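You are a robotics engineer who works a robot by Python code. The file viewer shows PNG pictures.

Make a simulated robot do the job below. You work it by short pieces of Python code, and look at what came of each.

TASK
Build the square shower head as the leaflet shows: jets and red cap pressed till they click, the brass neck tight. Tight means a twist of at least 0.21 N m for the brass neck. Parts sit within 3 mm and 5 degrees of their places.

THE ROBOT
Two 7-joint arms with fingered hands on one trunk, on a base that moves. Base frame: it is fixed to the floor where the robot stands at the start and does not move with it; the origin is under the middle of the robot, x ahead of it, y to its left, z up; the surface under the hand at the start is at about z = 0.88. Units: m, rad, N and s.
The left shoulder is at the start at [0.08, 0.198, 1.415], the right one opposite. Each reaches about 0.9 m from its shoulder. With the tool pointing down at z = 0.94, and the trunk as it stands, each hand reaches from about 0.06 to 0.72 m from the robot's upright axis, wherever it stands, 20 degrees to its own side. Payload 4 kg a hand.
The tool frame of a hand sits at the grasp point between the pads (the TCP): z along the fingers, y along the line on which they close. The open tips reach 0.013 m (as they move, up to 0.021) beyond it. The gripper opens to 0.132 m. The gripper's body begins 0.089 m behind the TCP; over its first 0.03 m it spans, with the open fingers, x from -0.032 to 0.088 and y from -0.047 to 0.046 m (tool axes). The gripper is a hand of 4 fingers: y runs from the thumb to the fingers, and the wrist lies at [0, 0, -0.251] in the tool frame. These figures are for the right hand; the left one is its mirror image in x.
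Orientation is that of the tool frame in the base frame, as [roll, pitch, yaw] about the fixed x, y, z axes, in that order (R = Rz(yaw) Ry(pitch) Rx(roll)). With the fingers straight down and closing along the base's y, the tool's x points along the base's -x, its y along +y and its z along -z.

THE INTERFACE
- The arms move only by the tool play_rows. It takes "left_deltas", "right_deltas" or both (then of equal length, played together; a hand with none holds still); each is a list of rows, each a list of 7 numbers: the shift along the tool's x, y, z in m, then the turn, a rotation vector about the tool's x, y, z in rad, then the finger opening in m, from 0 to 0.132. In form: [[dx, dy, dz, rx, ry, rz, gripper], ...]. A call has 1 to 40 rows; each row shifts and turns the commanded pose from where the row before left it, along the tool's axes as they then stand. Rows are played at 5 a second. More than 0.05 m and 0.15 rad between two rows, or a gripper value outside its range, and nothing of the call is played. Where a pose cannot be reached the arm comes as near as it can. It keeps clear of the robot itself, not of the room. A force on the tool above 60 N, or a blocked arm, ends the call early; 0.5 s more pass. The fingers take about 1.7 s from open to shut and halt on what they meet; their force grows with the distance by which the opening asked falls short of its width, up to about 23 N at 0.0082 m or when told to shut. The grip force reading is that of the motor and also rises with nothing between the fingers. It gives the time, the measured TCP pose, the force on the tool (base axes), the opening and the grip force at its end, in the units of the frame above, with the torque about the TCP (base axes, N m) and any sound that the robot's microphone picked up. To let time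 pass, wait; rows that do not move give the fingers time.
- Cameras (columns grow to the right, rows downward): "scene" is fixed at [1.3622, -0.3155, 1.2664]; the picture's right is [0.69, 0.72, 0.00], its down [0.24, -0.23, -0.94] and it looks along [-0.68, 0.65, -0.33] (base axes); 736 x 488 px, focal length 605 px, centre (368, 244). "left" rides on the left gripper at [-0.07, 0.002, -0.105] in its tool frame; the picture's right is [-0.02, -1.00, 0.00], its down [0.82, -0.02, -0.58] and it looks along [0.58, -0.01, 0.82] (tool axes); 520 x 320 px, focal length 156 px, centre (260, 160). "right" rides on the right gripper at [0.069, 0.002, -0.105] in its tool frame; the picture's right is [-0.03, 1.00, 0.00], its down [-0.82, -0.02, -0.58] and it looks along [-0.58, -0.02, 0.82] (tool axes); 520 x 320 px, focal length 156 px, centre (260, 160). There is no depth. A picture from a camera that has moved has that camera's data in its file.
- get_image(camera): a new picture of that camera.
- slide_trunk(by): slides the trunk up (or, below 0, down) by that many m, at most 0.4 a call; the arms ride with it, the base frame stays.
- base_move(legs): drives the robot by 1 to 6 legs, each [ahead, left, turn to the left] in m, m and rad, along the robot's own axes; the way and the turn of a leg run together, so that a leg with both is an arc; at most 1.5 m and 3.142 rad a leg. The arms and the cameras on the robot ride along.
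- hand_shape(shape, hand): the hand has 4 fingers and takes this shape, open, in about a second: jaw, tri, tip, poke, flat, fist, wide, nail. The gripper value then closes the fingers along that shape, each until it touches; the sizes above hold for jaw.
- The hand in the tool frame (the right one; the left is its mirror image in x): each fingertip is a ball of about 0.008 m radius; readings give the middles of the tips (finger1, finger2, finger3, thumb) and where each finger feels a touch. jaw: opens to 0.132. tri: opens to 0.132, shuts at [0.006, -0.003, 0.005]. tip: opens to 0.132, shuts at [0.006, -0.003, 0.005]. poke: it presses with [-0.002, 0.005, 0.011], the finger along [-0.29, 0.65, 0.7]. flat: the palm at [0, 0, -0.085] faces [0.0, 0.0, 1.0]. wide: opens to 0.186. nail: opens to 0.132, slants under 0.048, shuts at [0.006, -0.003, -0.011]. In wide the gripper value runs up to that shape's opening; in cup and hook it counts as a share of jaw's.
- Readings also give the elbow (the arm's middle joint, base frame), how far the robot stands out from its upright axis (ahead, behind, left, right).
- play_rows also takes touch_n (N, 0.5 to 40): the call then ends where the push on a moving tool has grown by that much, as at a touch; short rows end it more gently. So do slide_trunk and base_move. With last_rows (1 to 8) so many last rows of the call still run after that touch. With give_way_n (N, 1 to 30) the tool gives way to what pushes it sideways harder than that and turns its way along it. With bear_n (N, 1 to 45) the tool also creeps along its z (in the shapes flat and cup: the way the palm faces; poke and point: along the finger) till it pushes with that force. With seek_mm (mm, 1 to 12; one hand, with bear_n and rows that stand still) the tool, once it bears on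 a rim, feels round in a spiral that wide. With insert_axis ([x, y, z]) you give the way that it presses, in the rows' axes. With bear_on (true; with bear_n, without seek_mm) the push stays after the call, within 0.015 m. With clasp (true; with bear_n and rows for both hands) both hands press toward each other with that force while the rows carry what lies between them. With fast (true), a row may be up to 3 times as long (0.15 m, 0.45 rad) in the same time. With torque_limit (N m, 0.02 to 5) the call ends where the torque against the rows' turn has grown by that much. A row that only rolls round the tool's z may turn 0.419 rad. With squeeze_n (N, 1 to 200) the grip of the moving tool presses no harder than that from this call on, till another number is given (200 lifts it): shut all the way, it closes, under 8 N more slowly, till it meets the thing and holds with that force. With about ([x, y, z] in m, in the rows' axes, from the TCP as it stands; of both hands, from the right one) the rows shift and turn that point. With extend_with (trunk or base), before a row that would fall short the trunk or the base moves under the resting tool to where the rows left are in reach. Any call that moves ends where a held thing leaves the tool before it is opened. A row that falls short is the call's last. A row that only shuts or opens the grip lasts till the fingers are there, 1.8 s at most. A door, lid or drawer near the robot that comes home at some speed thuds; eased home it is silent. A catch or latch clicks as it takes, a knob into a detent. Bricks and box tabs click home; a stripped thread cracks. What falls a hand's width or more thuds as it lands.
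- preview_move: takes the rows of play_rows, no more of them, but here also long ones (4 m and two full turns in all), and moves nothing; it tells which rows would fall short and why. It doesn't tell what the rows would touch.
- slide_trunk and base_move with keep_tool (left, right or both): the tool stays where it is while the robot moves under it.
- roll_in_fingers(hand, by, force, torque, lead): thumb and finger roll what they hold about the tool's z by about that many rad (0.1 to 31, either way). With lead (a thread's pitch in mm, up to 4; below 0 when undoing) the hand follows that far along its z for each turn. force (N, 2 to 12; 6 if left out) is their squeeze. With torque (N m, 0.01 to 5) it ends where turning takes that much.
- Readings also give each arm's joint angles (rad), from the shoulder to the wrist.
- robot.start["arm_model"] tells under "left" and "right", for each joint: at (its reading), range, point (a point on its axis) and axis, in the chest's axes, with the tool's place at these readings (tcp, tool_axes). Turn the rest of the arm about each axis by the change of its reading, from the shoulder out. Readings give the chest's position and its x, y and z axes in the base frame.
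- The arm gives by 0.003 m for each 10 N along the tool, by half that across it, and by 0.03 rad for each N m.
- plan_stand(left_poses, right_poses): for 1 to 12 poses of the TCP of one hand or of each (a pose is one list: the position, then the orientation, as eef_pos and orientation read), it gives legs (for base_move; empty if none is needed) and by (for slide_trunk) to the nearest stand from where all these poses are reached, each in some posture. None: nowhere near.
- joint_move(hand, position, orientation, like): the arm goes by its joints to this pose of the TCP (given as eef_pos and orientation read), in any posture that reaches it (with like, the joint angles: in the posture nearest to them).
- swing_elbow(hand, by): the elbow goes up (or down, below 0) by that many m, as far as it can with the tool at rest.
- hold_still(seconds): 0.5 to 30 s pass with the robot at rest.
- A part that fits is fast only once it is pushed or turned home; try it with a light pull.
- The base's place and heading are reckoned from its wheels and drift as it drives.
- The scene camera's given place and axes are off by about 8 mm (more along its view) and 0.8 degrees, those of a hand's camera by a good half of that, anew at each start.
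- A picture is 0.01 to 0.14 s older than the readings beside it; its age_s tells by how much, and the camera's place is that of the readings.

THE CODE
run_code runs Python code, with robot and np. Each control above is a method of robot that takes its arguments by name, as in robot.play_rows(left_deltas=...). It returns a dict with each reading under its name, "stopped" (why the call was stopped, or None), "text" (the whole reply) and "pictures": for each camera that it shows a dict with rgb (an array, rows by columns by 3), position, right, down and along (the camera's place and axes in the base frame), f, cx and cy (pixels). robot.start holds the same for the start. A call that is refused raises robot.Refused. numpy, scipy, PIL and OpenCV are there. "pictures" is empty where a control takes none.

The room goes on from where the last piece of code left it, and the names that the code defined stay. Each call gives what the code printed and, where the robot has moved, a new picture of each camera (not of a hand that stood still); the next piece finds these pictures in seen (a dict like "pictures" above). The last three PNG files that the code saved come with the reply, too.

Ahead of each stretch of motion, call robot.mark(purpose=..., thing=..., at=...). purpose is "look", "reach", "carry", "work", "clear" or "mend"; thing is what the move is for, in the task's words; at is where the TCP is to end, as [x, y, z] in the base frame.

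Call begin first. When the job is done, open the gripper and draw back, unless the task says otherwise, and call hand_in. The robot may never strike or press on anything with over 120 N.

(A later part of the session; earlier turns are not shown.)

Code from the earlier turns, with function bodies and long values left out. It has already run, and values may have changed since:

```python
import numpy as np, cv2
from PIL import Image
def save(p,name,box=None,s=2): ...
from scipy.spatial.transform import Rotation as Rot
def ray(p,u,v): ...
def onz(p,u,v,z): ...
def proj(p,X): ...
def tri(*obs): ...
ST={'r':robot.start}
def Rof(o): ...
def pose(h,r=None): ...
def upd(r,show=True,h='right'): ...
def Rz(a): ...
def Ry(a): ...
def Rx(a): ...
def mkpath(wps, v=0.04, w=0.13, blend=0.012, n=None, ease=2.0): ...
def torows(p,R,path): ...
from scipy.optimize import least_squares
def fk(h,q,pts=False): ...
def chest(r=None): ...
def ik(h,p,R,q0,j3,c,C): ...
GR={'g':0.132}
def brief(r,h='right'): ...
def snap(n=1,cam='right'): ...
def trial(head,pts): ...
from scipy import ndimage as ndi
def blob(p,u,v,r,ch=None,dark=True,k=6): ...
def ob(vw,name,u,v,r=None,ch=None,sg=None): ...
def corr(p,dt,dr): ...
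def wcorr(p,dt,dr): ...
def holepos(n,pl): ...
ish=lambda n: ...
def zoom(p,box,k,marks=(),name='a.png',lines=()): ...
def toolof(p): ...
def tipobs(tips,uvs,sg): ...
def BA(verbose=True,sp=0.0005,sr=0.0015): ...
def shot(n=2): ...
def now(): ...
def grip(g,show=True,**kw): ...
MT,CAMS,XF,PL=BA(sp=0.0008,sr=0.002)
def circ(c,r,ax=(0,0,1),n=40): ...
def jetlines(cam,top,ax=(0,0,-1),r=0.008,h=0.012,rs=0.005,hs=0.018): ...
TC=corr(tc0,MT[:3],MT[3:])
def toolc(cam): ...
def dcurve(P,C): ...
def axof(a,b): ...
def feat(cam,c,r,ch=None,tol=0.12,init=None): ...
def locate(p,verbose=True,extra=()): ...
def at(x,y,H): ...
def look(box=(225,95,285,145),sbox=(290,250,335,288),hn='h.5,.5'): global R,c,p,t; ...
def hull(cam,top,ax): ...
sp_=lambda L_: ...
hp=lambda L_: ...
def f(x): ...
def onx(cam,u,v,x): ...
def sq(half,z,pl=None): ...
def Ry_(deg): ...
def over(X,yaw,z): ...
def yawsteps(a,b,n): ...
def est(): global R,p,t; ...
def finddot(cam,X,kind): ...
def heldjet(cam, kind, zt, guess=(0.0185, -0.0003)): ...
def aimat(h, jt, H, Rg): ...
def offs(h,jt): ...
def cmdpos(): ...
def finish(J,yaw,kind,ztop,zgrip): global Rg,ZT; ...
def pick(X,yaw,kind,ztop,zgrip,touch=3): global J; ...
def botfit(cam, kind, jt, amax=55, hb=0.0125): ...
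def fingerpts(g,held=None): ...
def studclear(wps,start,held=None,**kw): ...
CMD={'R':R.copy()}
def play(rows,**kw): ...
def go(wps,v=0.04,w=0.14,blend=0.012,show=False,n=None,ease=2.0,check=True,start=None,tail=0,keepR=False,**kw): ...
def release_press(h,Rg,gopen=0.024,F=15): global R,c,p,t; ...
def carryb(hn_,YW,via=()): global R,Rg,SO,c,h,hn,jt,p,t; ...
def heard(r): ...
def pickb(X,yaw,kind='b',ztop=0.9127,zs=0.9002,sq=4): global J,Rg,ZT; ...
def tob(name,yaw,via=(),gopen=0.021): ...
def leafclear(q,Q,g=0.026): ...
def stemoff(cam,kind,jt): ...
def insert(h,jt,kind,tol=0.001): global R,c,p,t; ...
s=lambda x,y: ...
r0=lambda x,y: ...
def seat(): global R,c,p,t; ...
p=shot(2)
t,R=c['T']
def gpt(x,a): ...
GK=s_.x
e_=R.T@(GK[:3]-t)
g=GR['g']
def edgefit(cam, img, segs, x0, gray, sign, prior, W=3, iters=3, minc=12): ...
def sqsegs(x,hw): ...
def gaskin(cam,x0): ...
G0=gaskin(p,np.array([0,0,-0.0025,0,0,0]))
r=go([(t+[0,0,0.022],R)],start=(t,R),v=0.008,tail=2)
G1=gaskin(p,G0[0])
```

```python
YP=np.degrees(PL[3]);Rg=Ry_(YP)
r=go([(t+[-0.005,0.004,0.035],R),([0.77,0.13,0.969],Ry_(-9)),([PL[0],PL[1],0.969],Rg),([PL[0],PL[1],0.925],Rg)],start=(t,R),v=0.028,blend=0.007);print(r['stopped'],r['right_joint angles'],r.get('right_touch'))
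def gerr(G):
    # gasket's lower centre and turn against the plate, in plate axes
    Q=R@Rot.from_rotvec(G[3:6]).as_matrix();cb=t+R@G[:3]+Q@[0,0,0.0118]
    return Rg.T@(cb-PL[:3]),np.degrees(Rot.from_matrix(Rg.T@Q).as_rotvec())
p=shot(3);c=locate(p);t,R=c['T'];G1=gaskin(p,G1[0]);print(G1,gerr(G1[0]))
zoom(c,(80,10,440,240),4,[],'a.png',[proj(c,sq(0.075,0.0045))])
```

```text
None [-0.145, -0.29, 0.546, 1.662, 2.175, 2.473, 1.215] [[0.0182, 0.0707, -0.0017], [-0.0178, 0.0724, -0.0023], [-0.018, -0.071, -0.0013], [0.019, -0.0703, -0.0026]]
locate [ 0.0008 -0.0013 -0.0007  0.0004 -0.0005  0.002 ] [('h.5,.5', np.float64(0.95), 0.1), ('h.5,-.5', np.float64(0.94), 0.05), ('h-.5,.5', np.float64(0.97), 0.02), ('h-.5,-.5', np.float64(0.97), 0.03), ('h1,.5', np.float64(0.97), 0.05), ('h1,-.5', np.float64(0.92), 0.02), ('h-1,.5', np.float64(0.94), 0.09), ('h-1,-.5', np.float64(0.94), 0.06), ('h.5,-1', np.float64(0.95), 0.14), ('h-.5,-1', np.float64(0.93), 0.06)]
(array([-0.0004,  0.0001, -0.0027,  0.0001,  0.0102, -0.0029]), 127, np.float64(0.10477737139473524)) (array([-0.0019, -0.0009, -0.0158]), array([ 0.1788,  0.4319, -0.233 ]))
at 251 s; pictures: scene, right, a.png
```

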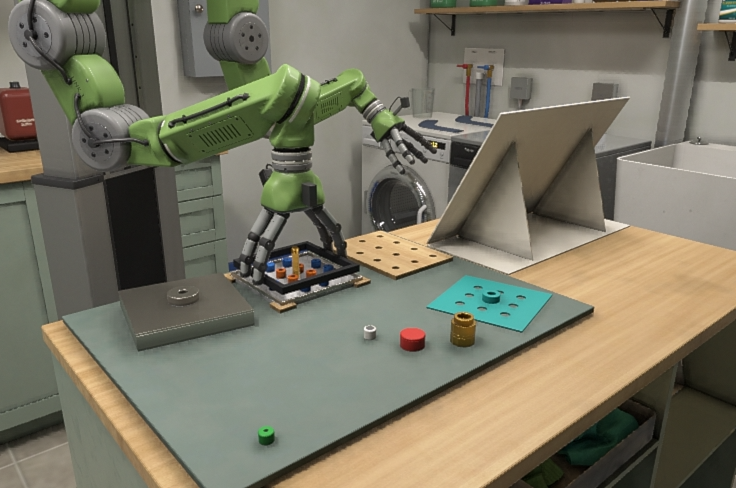

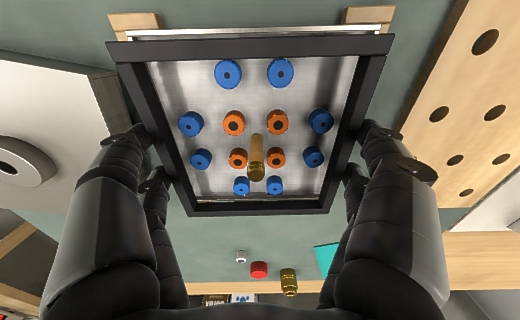

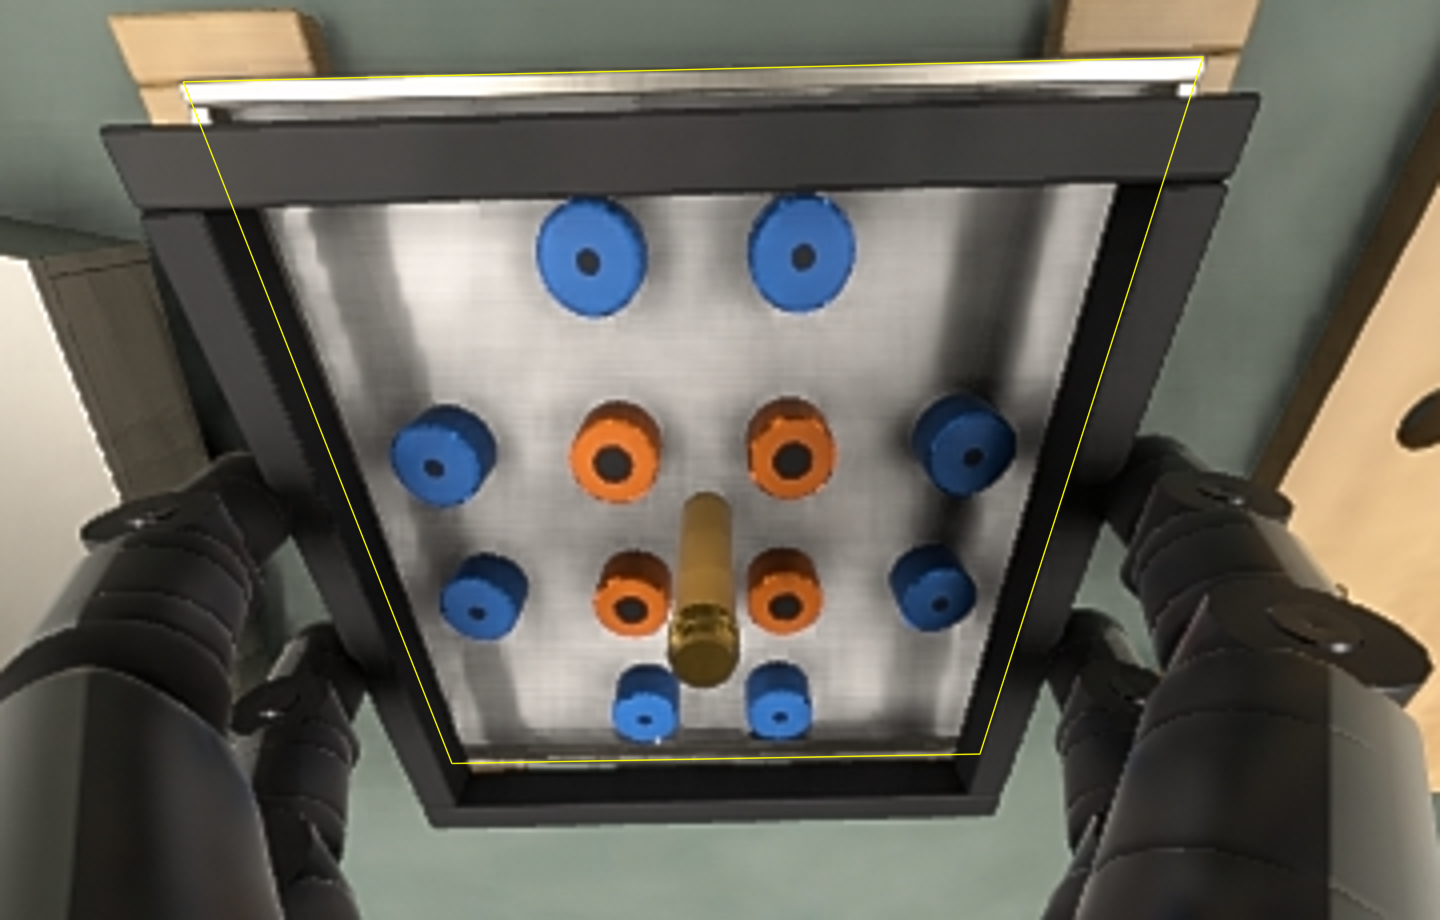

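```python
def gmove(H,gain=0.8,**kw):
    global p,c,t,R,G1
    e_,a_=gerr(G1[0]);d=-Rg@np.r_[e_[:2]*gain,0];d[2]=H+e_[2]
    Q=Rg@Rot.from_rotvec(-np.radians(a_)*gain).as_matrix()@Rg.T@CMD['R']
    r=go([(t+[d[0],d[1],d[2]*0.25],Q),(t+d,Q)],start=(t,R),blend=0.001,check=False,**kw)
    p=shot(2);c=locate(p,False);t,R=c['T'];G1=gaskin(p,G1[0]);print(r['stopped'],r['right_contact_force'],G1[0],gerr(G1[0]))
    return r
gmove(0.0065,v=0.004,ease=1,touch_n=2)
e_,a_=gerr(G1[0])
if np.abs(e_[:2]).max()>0.0007: gmove(0.006,n=1)
e_,a_=gerr(G1[0])
if np.abs(e_[:2]).max()<0.0009: r=gmove(-0.001,gain=0.5,v=0.0015,ease=0.5,touch_n=2.5);print(r.get('right_touch'))
zoom(c,(80,10,440,240),4,[],'a.png',[proj(c,sq(0.075,0.0045))])
```

```text
None [0.4, 0.0, -0.9] [-0.0002 -0.0001 -0.003   0.0049 -0.0004 -0.0011] (array([ 0.0005,  0.0009, -0.0082]), array([ 0.09  , -0.4483, -0.0963]))
None [0.3, -0.3, 0.5] [-0.0004 -0.0001 -0.0029  0.003  -0.001  -0.0031] (array([-0.001 ,  0.0005, -0.0065]), array([-0.173, -0.256, -0.248]))
at 253 s; pictures: scene, right, a.png
```

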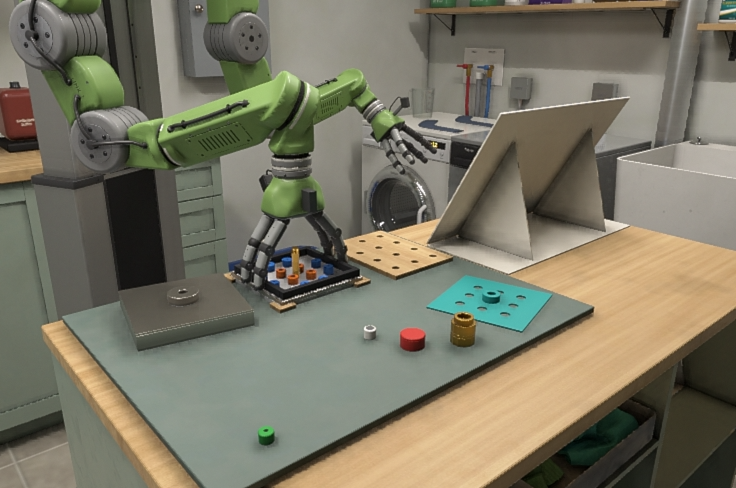

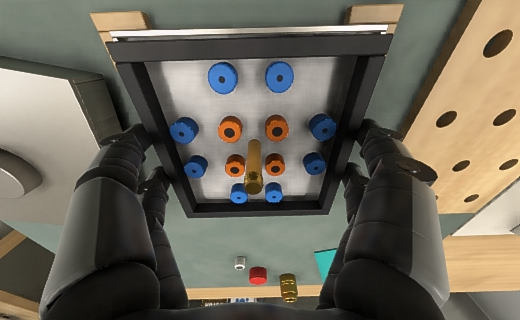

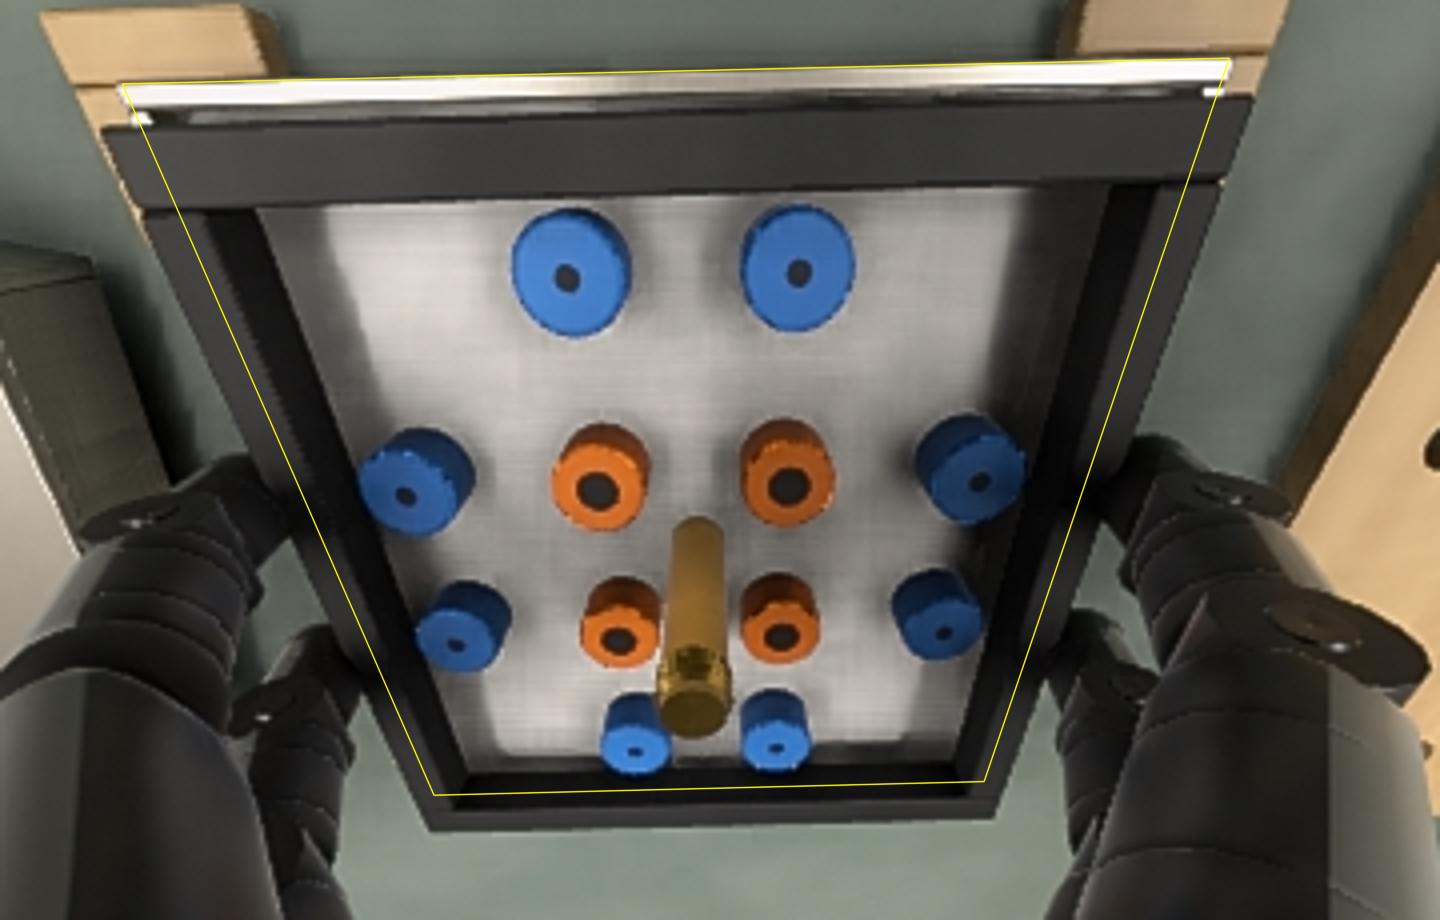

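```python
r=gmove(-0.001,gain=0.8,v=0.0015,ease=0.5,touch_n=2.5);print(r.get('right_touch'))
zoom(c,(80,10,440,240),4,[],'a.png',[proj(c,sq(0.075,0.0045))]);zoom(snap(6,'scene'),(220,230,380,320),9,[],'b.png')
```

```text
stopped in row 5 (right hand): the force on the tool changed by as much as was asked; the commanded pose now lies on the row's line, as far along as the tool got [0.6, -0.4, 1.3] [-0.0004 -0.0002 -0.0029  0.0043 -0.002  -0.002 ] (array([ 0.0007,  0.0003, -0.0051]), array([ 0.3805,  0.1025, -0.1057]))
[[0.018, 0.0713, -0.0011], [-0.0179, 0.071, -0.0011], [-0.0174, -0.0722, -0.0005], [0.0175, -0.0722, -0.0017]]
at 255 s; pictures: scene, a.png, b.png
```

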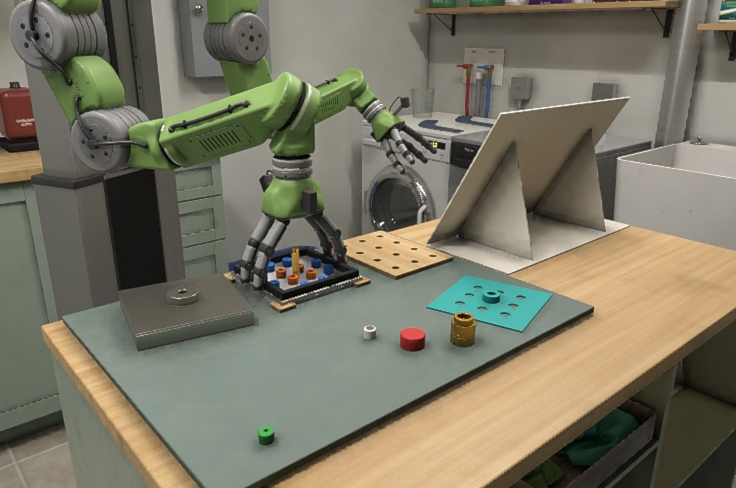

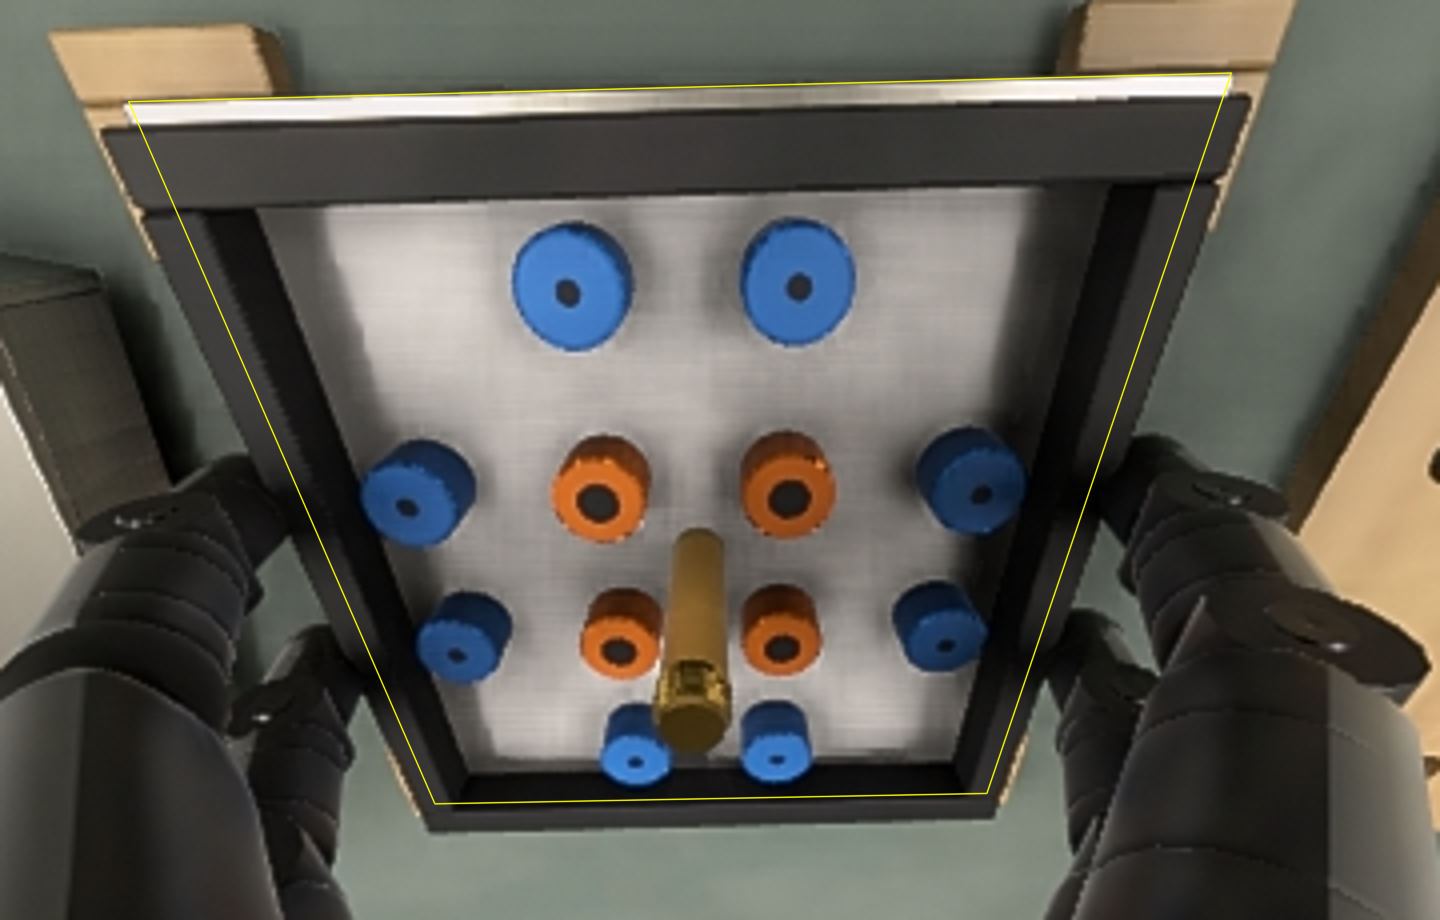

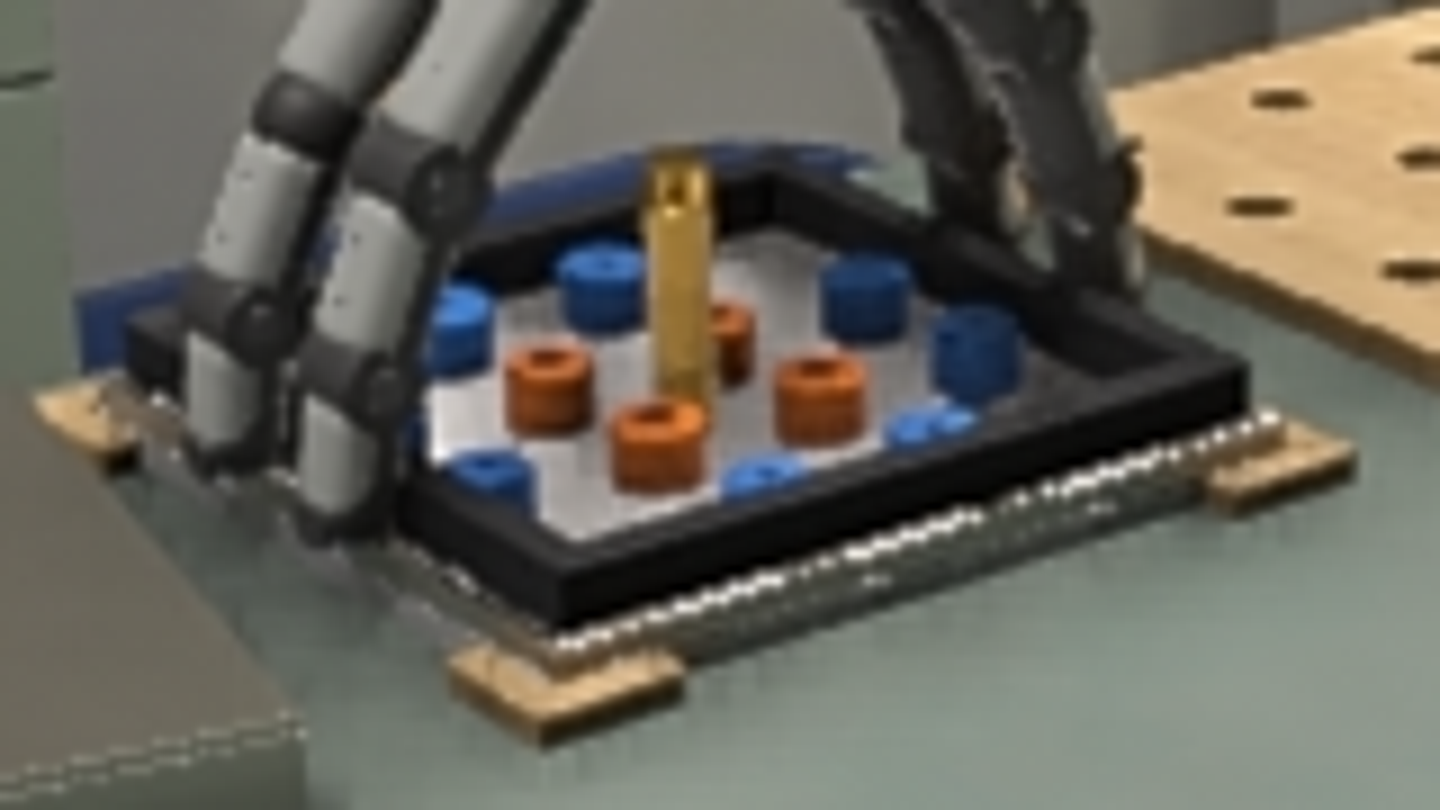

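```python
robot.mark(purpose='clear',thing='gasket',at=list(t+[0,0,0.005]))
r=play([[-0.0004,0,0,0,0,0,0],[0,0,0,0,0,0,0.146],[0,0,0,0,0,0,0.152],[0,0,0,0,0,0,0.152]]);print(r['stopped'],heard(r),r['right_finger_gap'])
p=shot(3);c=locate(p);t,R=c['T'];G1=gaskin(p,G1[0]+[0,0,0.004,0,0,0]);G1=gaskin(p,G1[0]);print(G1,gerr(G1[0]))
zoom(c,(80,10,440,240),4,[],'a.png',[proj(c,sq(0.075,0.0045))]);zoom(snap(6,'scene'),(220,230,380,320),9,[],'b.png')
```

```text
None [] 0.1511
locate [ 0.0008 -0.0009 -0.0005 -0.0001 -0.001   0.0005] [('h.5,.5', np.float64(0.94), 0.07), ('h.5,-.5', np.float64(0.95), 0.04), ('h-.5,.5', np.float64(0.97), 0.05), ('h-.5,-.5', np.float64(0.97), 0.06), ('h1,.5', np.float64(0.93), 0.05), ('h1,-.5', np.float64(0.94), 0.12), ('h-1,.5', np.float64(0.93), 0.05), ('h-1,-.5', np.float64(0.94), 0.09), ('h.5,1', np.float64(0.95), 0.07), ('h-.5,1', np.float64(0.94), 0.15), ('h.5,-1', np.float64(0.96), 0.06), ('h-.5,-1', np.float64(0.92), 0.05)]
(array([-0.    , -0.    ,  0.0013, -0.0017, -0.0052, -0.0019]), 159, np.float64(0.10705168972297206)) (array([ 0.001 , -0.    , -0.0007]), array([-0.0577, -0.0673, -0.0065]))
at 256 s; pictures: scene, right, a.png, b.png
```

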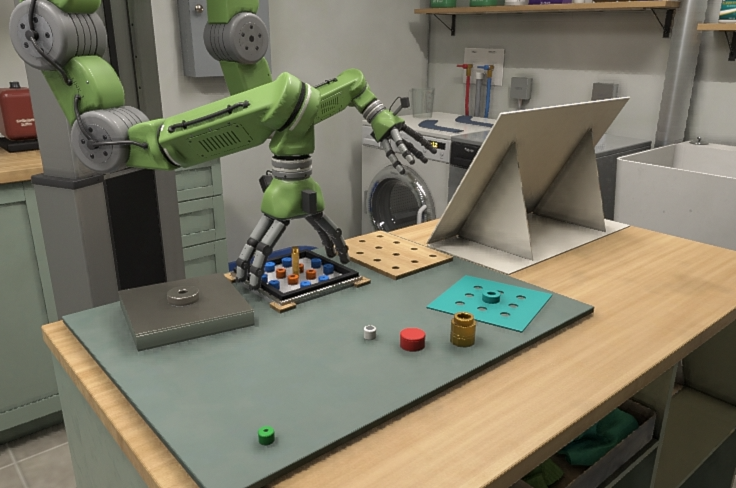

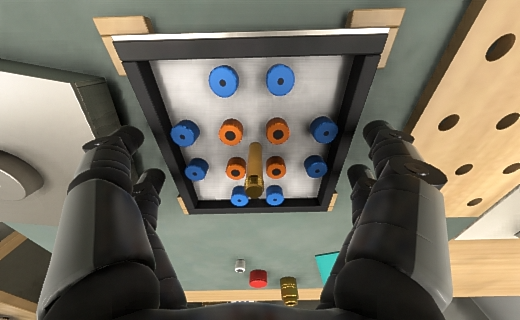

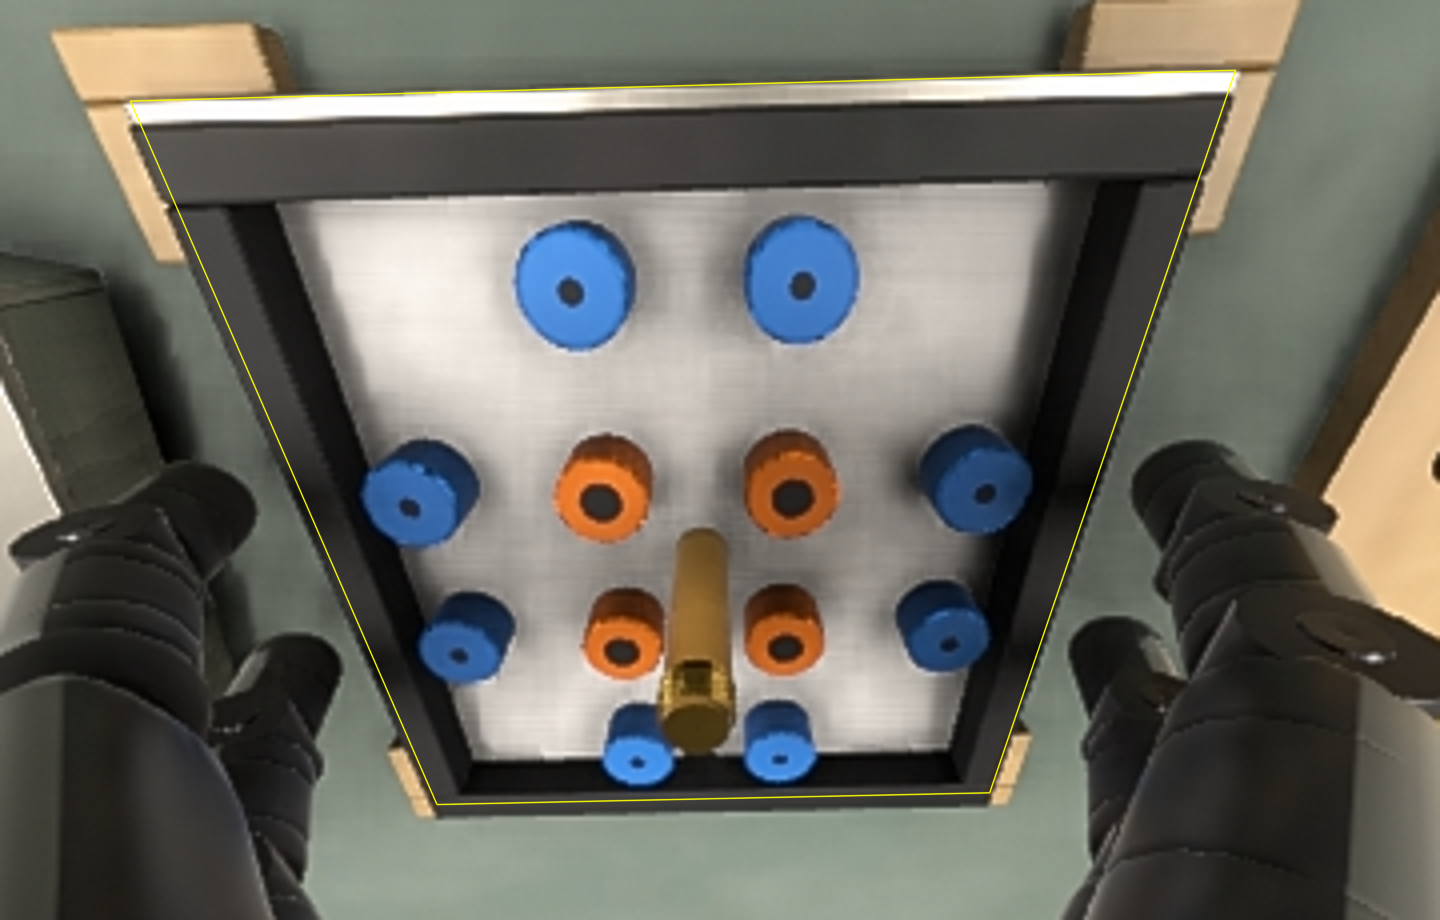

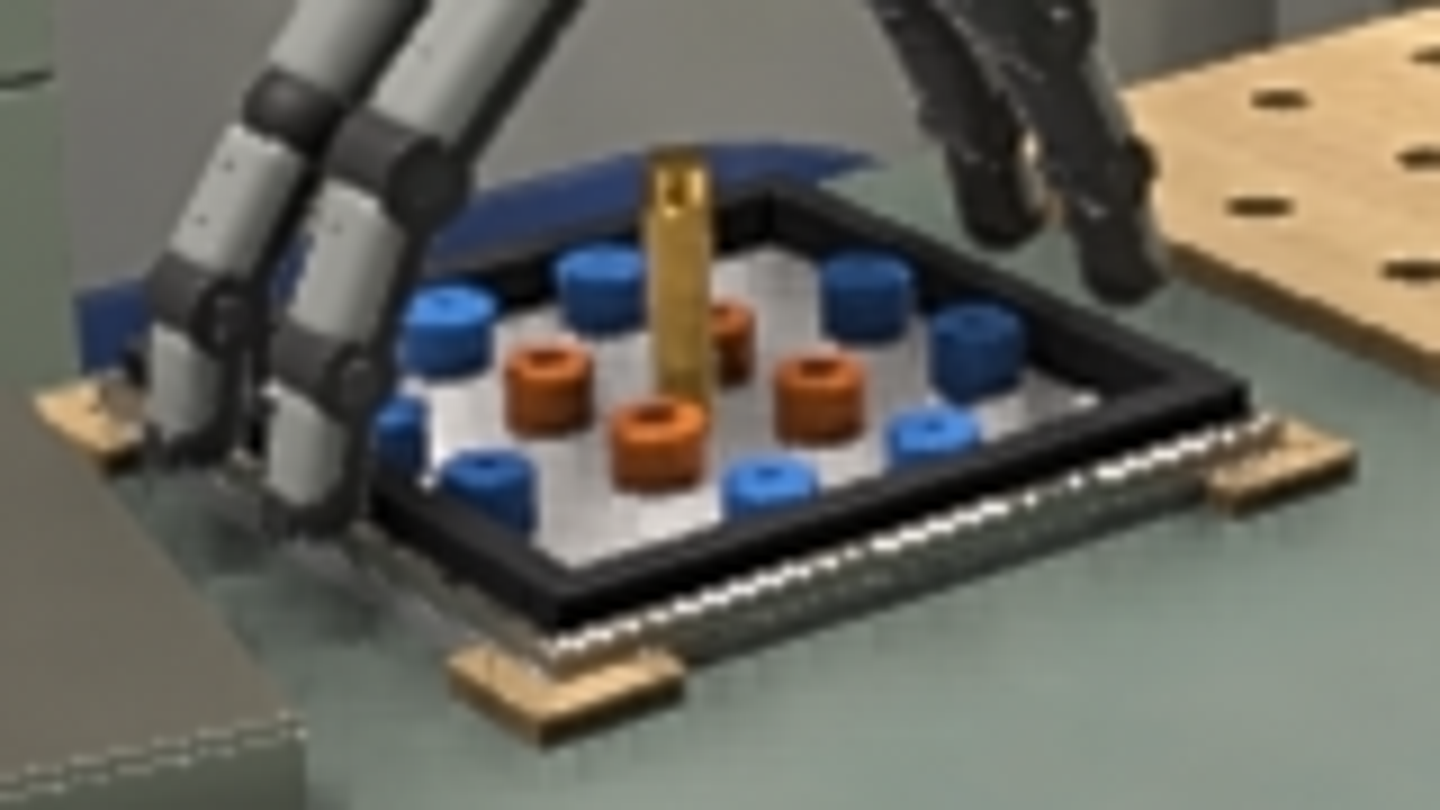

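```python
import inspect
s=snap(3,'scene'); Image.fromarray(s['rgb']).resize((1472,976),Image.BICUBIC).save('a.png')
p=shot(2); Image.fromarray(p['rgb']).resize((1560,960),Image.BICUBIC).save('b.png')
Image.fromarray(CAMS['v3']['rgb']).resize((1560,960),Image.BICUBIC).save('c.png')
print(ST['r']['text'])
for k in CAMS: print(k, np.round(CAMS[k]['position'],3), np.round(CAMS[k]['along'],2))
```

```text
t: 256.1
left_eef_pos: [0.3492, 0.8325, 0.9606]
left_orientation: [3.139, 0.834, -2.792]
left_contact_force: [-0.6, -0.3, 0.8]
left_mean force: [-0.05, 0.04, -0.05]
left_moment: [0.02, -0.01, 0.02]
left_finger_gap: 0.1319
left_grip_force: 0.0
left_shape: jaw
left_fingertips: [[-0.0183, 0.0741, 0.0053], [0.018, 0.0735, 0.005], [0.019, -0.0738, 0.0046], [-0.0176, -0.0734, 0.0051]]
left_joint angles: [1.257, -0.019, 0.117, 1.728, 1.41, -1.897, 0.965]
left_elbow: [0.2039, 0.4634, 1.0891]
right_eef_pos: [0.6441, 0.2281, 0.9128]
right_orientation: [-3.141, -0.006, 3.09]
right_contact_force: [-0.4, -0.3, -0.2]
right_mean force: [0.18, -0.23, -0.2]
right_moment: [0.05, 0.02, -0.03]
right_finger_gap: 0.1511
right_grip_force: 0.0
right_shape: wide
right_fingertips: [[0.0181, 0.0843, 0.0001], [-0.0174, 0.0839, -0.0004], [-0.0183, -0.0829, -0.0011], [0.0188, -0.0849, -0.0011]]
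right_joint angles: [-0.147, -0.279, 0.506, 1.662, 2.217, 2.426, 1.255]
right_elbow: [0.3885, 0.0657, 1.1061]
right joints allow a turn about the tool's z of: [1.745, -4.538]
trunk travel left (down, up): [-0.83, 0.01]
robot x, y, heading: [0.2107, 0.1995, 0.409]
stands out: [0.47, 0.275, 0.607, 0.275]
chest position: [0.2146, 0.2032, 1.4201]
chest axes: [[0.9161, 0.401, -0.0011], [-0.401, 0.9161, -0.0008], [0.0007, 0.0012, 1.0]]
s [ 1.367 -0.298  1.267] [-0.69  0.65 -0.33]
r0 [ 0.572 -0.032  1.193] [ 0.57  0.   -0.82]
r1 [0.786 0.175 1.193] [ 0.57  0.   -0.82]
v1 [0.72  0.256 1.082] [ 0.57  0.01 -0.82]
v2 [0.762 0.241 1.075] [ 0.42  0.37 -0.83]
v3 [0.76  0.24  1.036] [ 0.43  0.38 -0.82]
v4 [0.761 0.244 1.013] [ 0.43  0.38 -0.82]
v5 [0.626 0.218 1.031] [ 0.43  0.38 -0.82]
at 256 s; pictures: a.png, b.png, c.png
```

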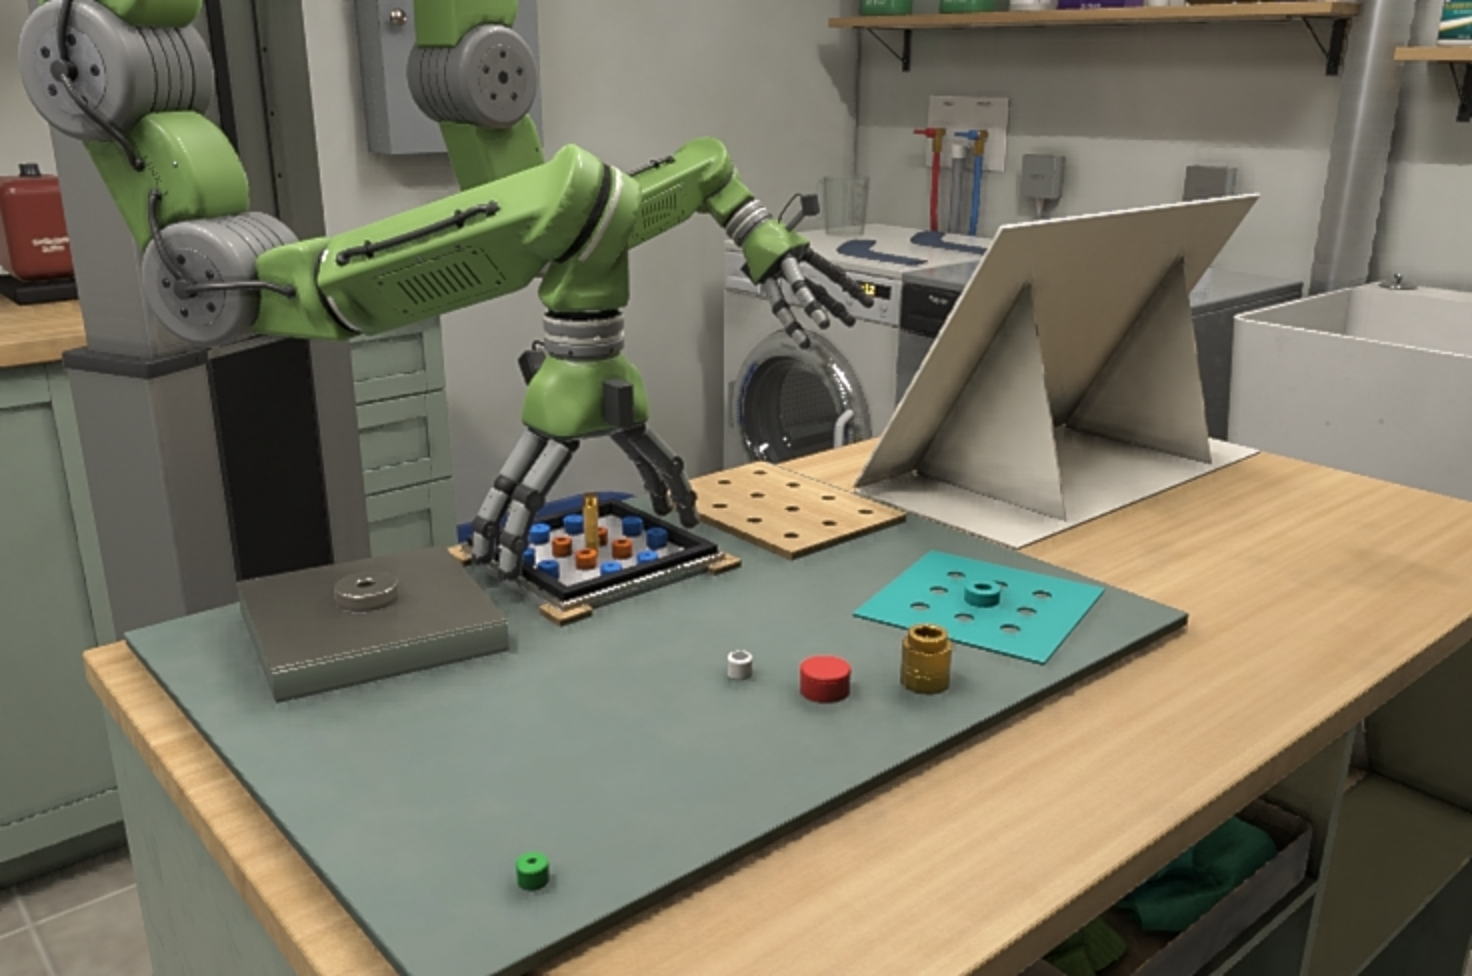

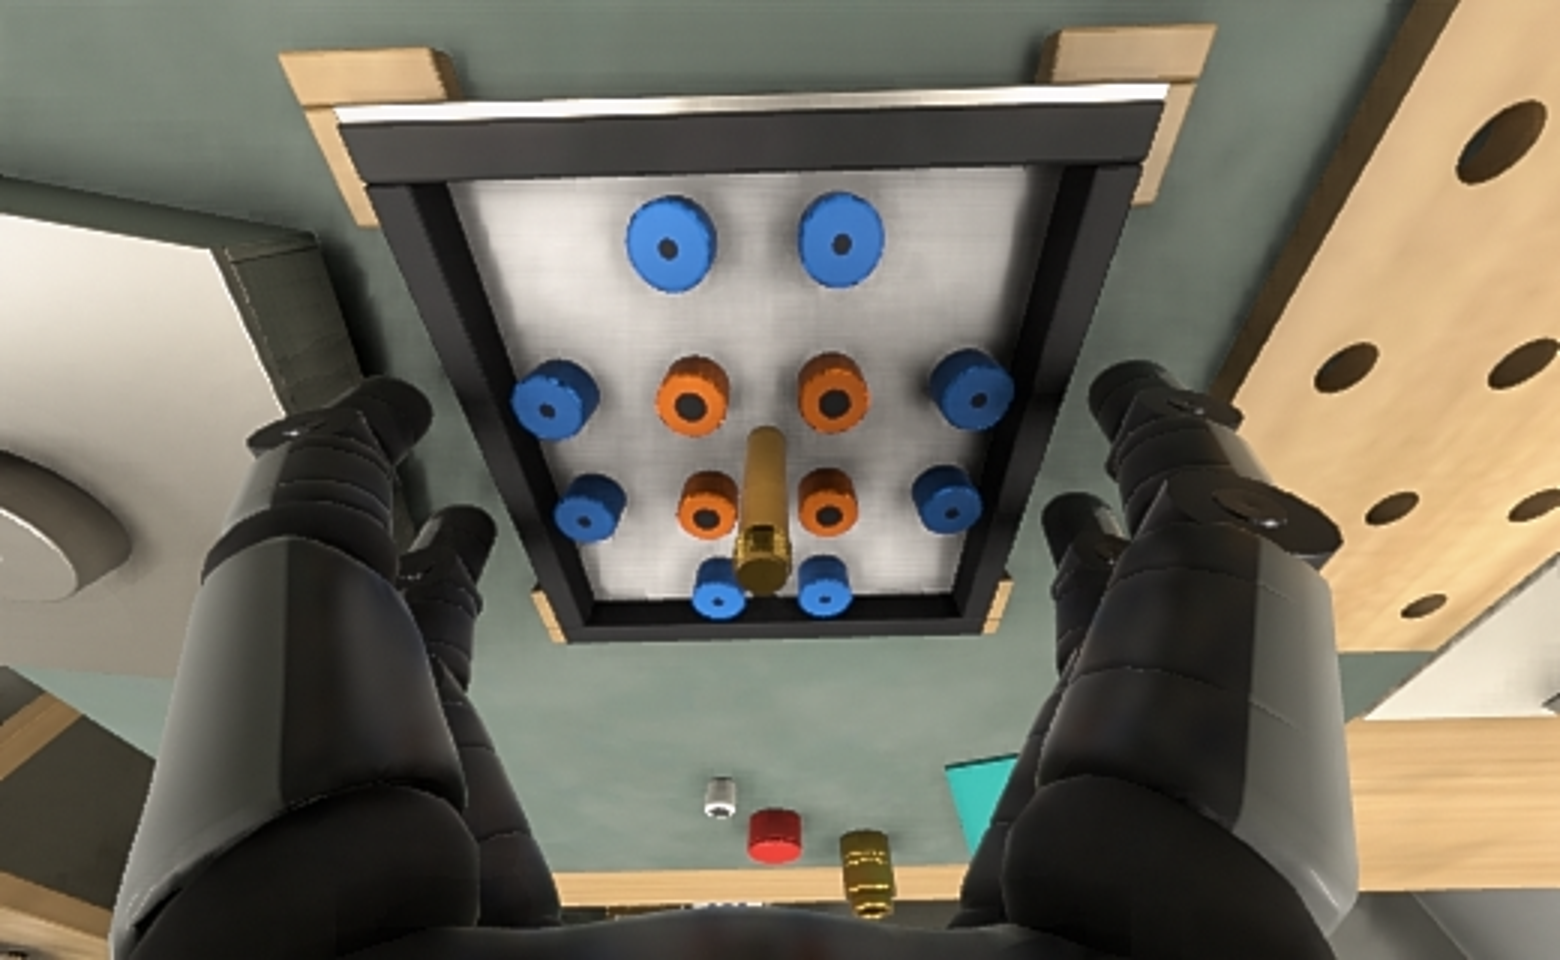

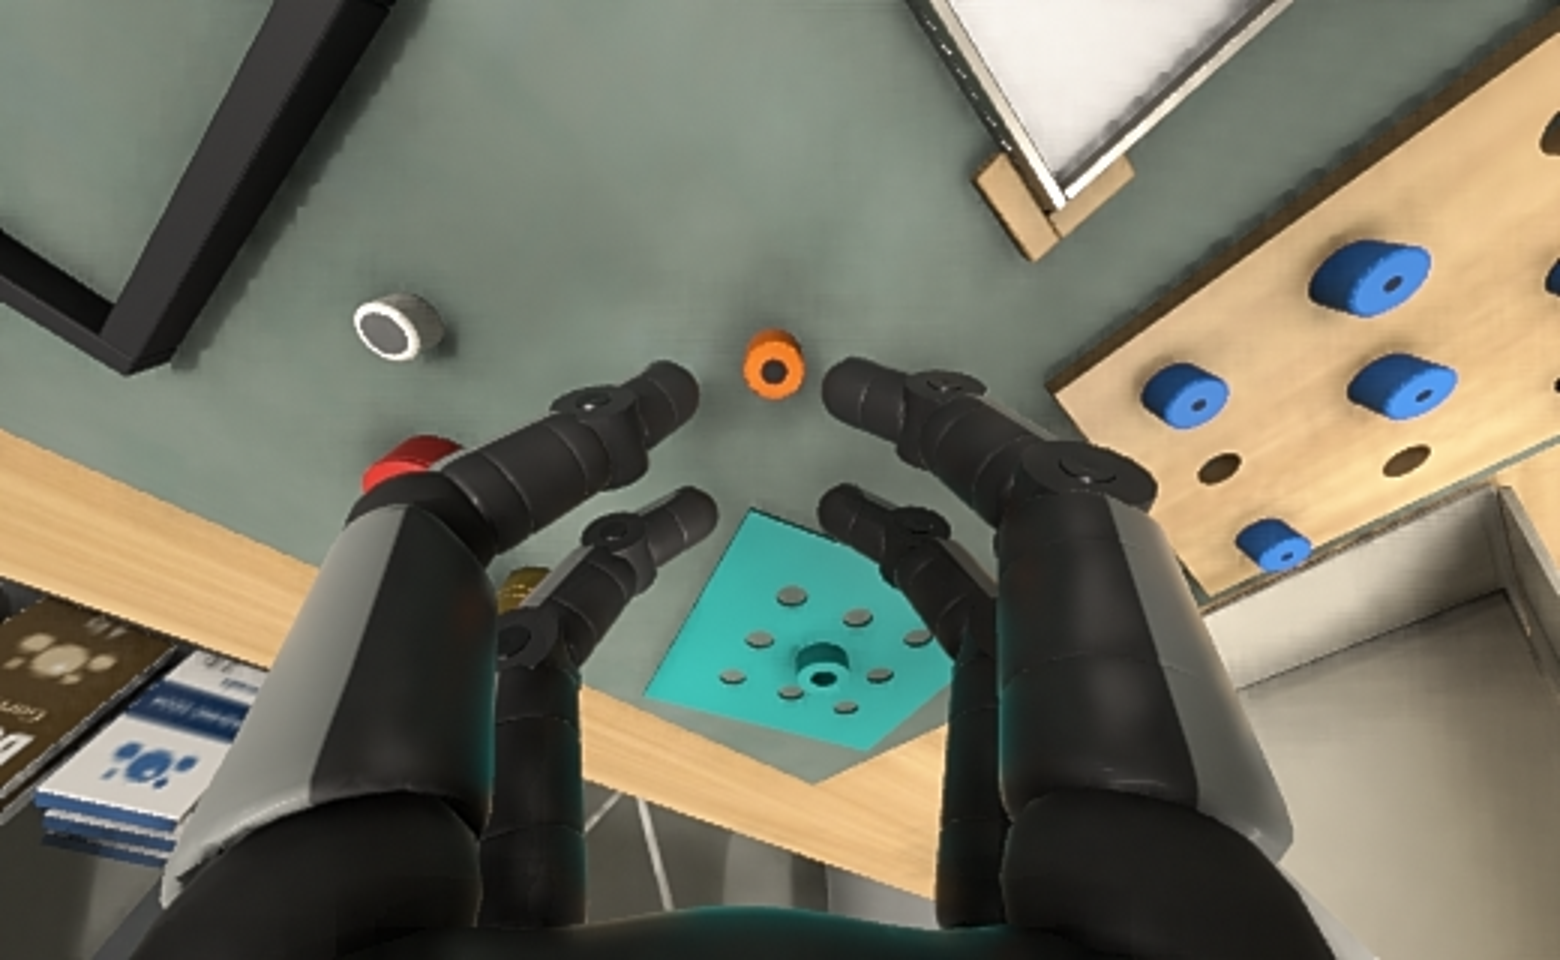

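```python
cs=dict(CAMS['s']); cs['rgb']=snap(6,'scene')['rgb']
for uv in [(42.5,327.5),(170,480),(440,220),(735,250)]: print(uv, onz(cs,*uv,0.887).round(3))
p0,R0=pose('right')
def reach(X,yaw,pre=((0.645,0.228,1.0),)):
    W=[(p0,R0,0.1)]+[(np.array(q),R0,0.1) for q in pre]+[(np.array(X),Ry_(yaw),0.1)]
    rows=torows(p0,R0,W[1:])
    return robot.preview_move(right_deltas=rows)['text']
u=np.array([0.537,0.34,0])/0.6356
for drop in [0.1,0.14,0.18,0.22]:
    for ex in [0,0.01,0.02]:
        print(drop,ex,reach(np.array([0.902,0.391,0.908+drop])+u*ex,15)[:200].replace('\n',' | '))
h=proj(cs,XF['hub']);st=proj(cs,XF['stud'])
zoom(cs,(int(h[0])-25,int(h[1])-18,int(h[0])+25,int(h[1])+22),20,name='a.png',lines=[proj(cs,XF['hub']+0.013*np.c_[np.cos(np.linspace(0,6.3,40)),np.sin(np.linspace(0,6.3,40)),np.zeros(40)]+[0,0,dz]) for dz in (0,-0.0113)])
zoom(cs,(355,300,490,360),10,name='b.png')
zoom(p,(225,130,285,210),14,name='c.png')
```

```text
(42.5, 327.5) [ 0.53  -0.113  0.887]
(170, 480) [ 0.925 -0.123  0.887]
(440, 220) [0.572 0.666 0.887]
(735, 250) [1.068 0.925 0.887]
0.1 0 right hand would fall short: row 2 (row 2: the arm is stretched; short by 0.003 m and 0.0 rad; the last pose is in reach with the trunk moved by -0.05 m; with extend_with the robot looks for a place f
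0.1 0.01 right hand would fall short: row 2 (row 2: the arm is stretched; short by 0.013 m and 0.017 rad; the last pose is in reach with the trunk moved by -0.1 m; with extend_with the robot looks for a place 
0.1 0.02 right hand would fall short: row 2 (row 2: the arm is stretched; short by 0.023 m and 0.017 rad; no clear posture reaches the last pose from here; it does with the base 0.1 m ahead and 0.0 to the left
0.14 0 every row is in reach | right fingertips at the last pose, as now bent (base frame): [[0.864, 0.466, 1.048], [0.899, 0.475, 1.049], [0.941, 0.314, 1.049], [0.907, 0.303, 1.049]]
0.14 0.01 right hand would fall short: row 2 (row 2: the arm is stretched; short by 0.004 m and 0.0 rad; the last pose is in reach with the trunk moved by -0.05 m; with extend_with the robot looks for a place f
0.14 0.02 right hand would fall short: row 2 (row 2: the arm is stretched; short by 0.015 m and 0.017 rad; no clear posture reaches the last pose from here; it does with the base 0.1 m ahead and 0.0 to the left
0.18 0 every row is in reach | right fingertips at the last pose, as now bent (base frame): [[0.864, 0.466, 1.088], [0.899, 0.475, 1.089], [0.941, 0.314, 1.089], [0.907, 0.303, 1.089]]
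0.18 0.01 every row is in reach | right fingertips at the last pose, as now bent (base frame): [[0.872, 0.471, 1.088], [0.907, 0.481, 1.089], [0.949, 0.319, 1.089], [0.915, 0.308, 1.089]]
0.18 0.02 right hand would fall short: row 2 (row 2: the arm is stretched; short by 0.008 m and 0.0 rad; no clear posture reaches the last pose from here; it does with the base 0.1 m ahead and 0.0 to the left; 
0.22 0 every row is in reach | right fingertips at the last pose, as now bent (base frame): [[0.864, 0.466, 1.128], [0.899, 0.475, 1.129], [0.941, 0.314, 1.129], [0.907, 0.302, 1.129]]
0.22 0.01 every row is in reach | right fingertips at the last pose, as now bent (base frame): [[0.872, 0.471, 1.128], [0.907, 0.48, 1.129], [0.949, 0.319, 1.129], [0.915, 0.308, 1.129]]
0.22 0.02 every row is in reach | right fingertips at the last pose, as now bent (base frame): [[0.881, 0.477, 1.129], [0.916, 0.486, 1.129], [0.958, 0.324, 1.129], [0.924, 0.313, 1.129]]
at 256 s; pictures: scene, a.png, b.png, c.png
```

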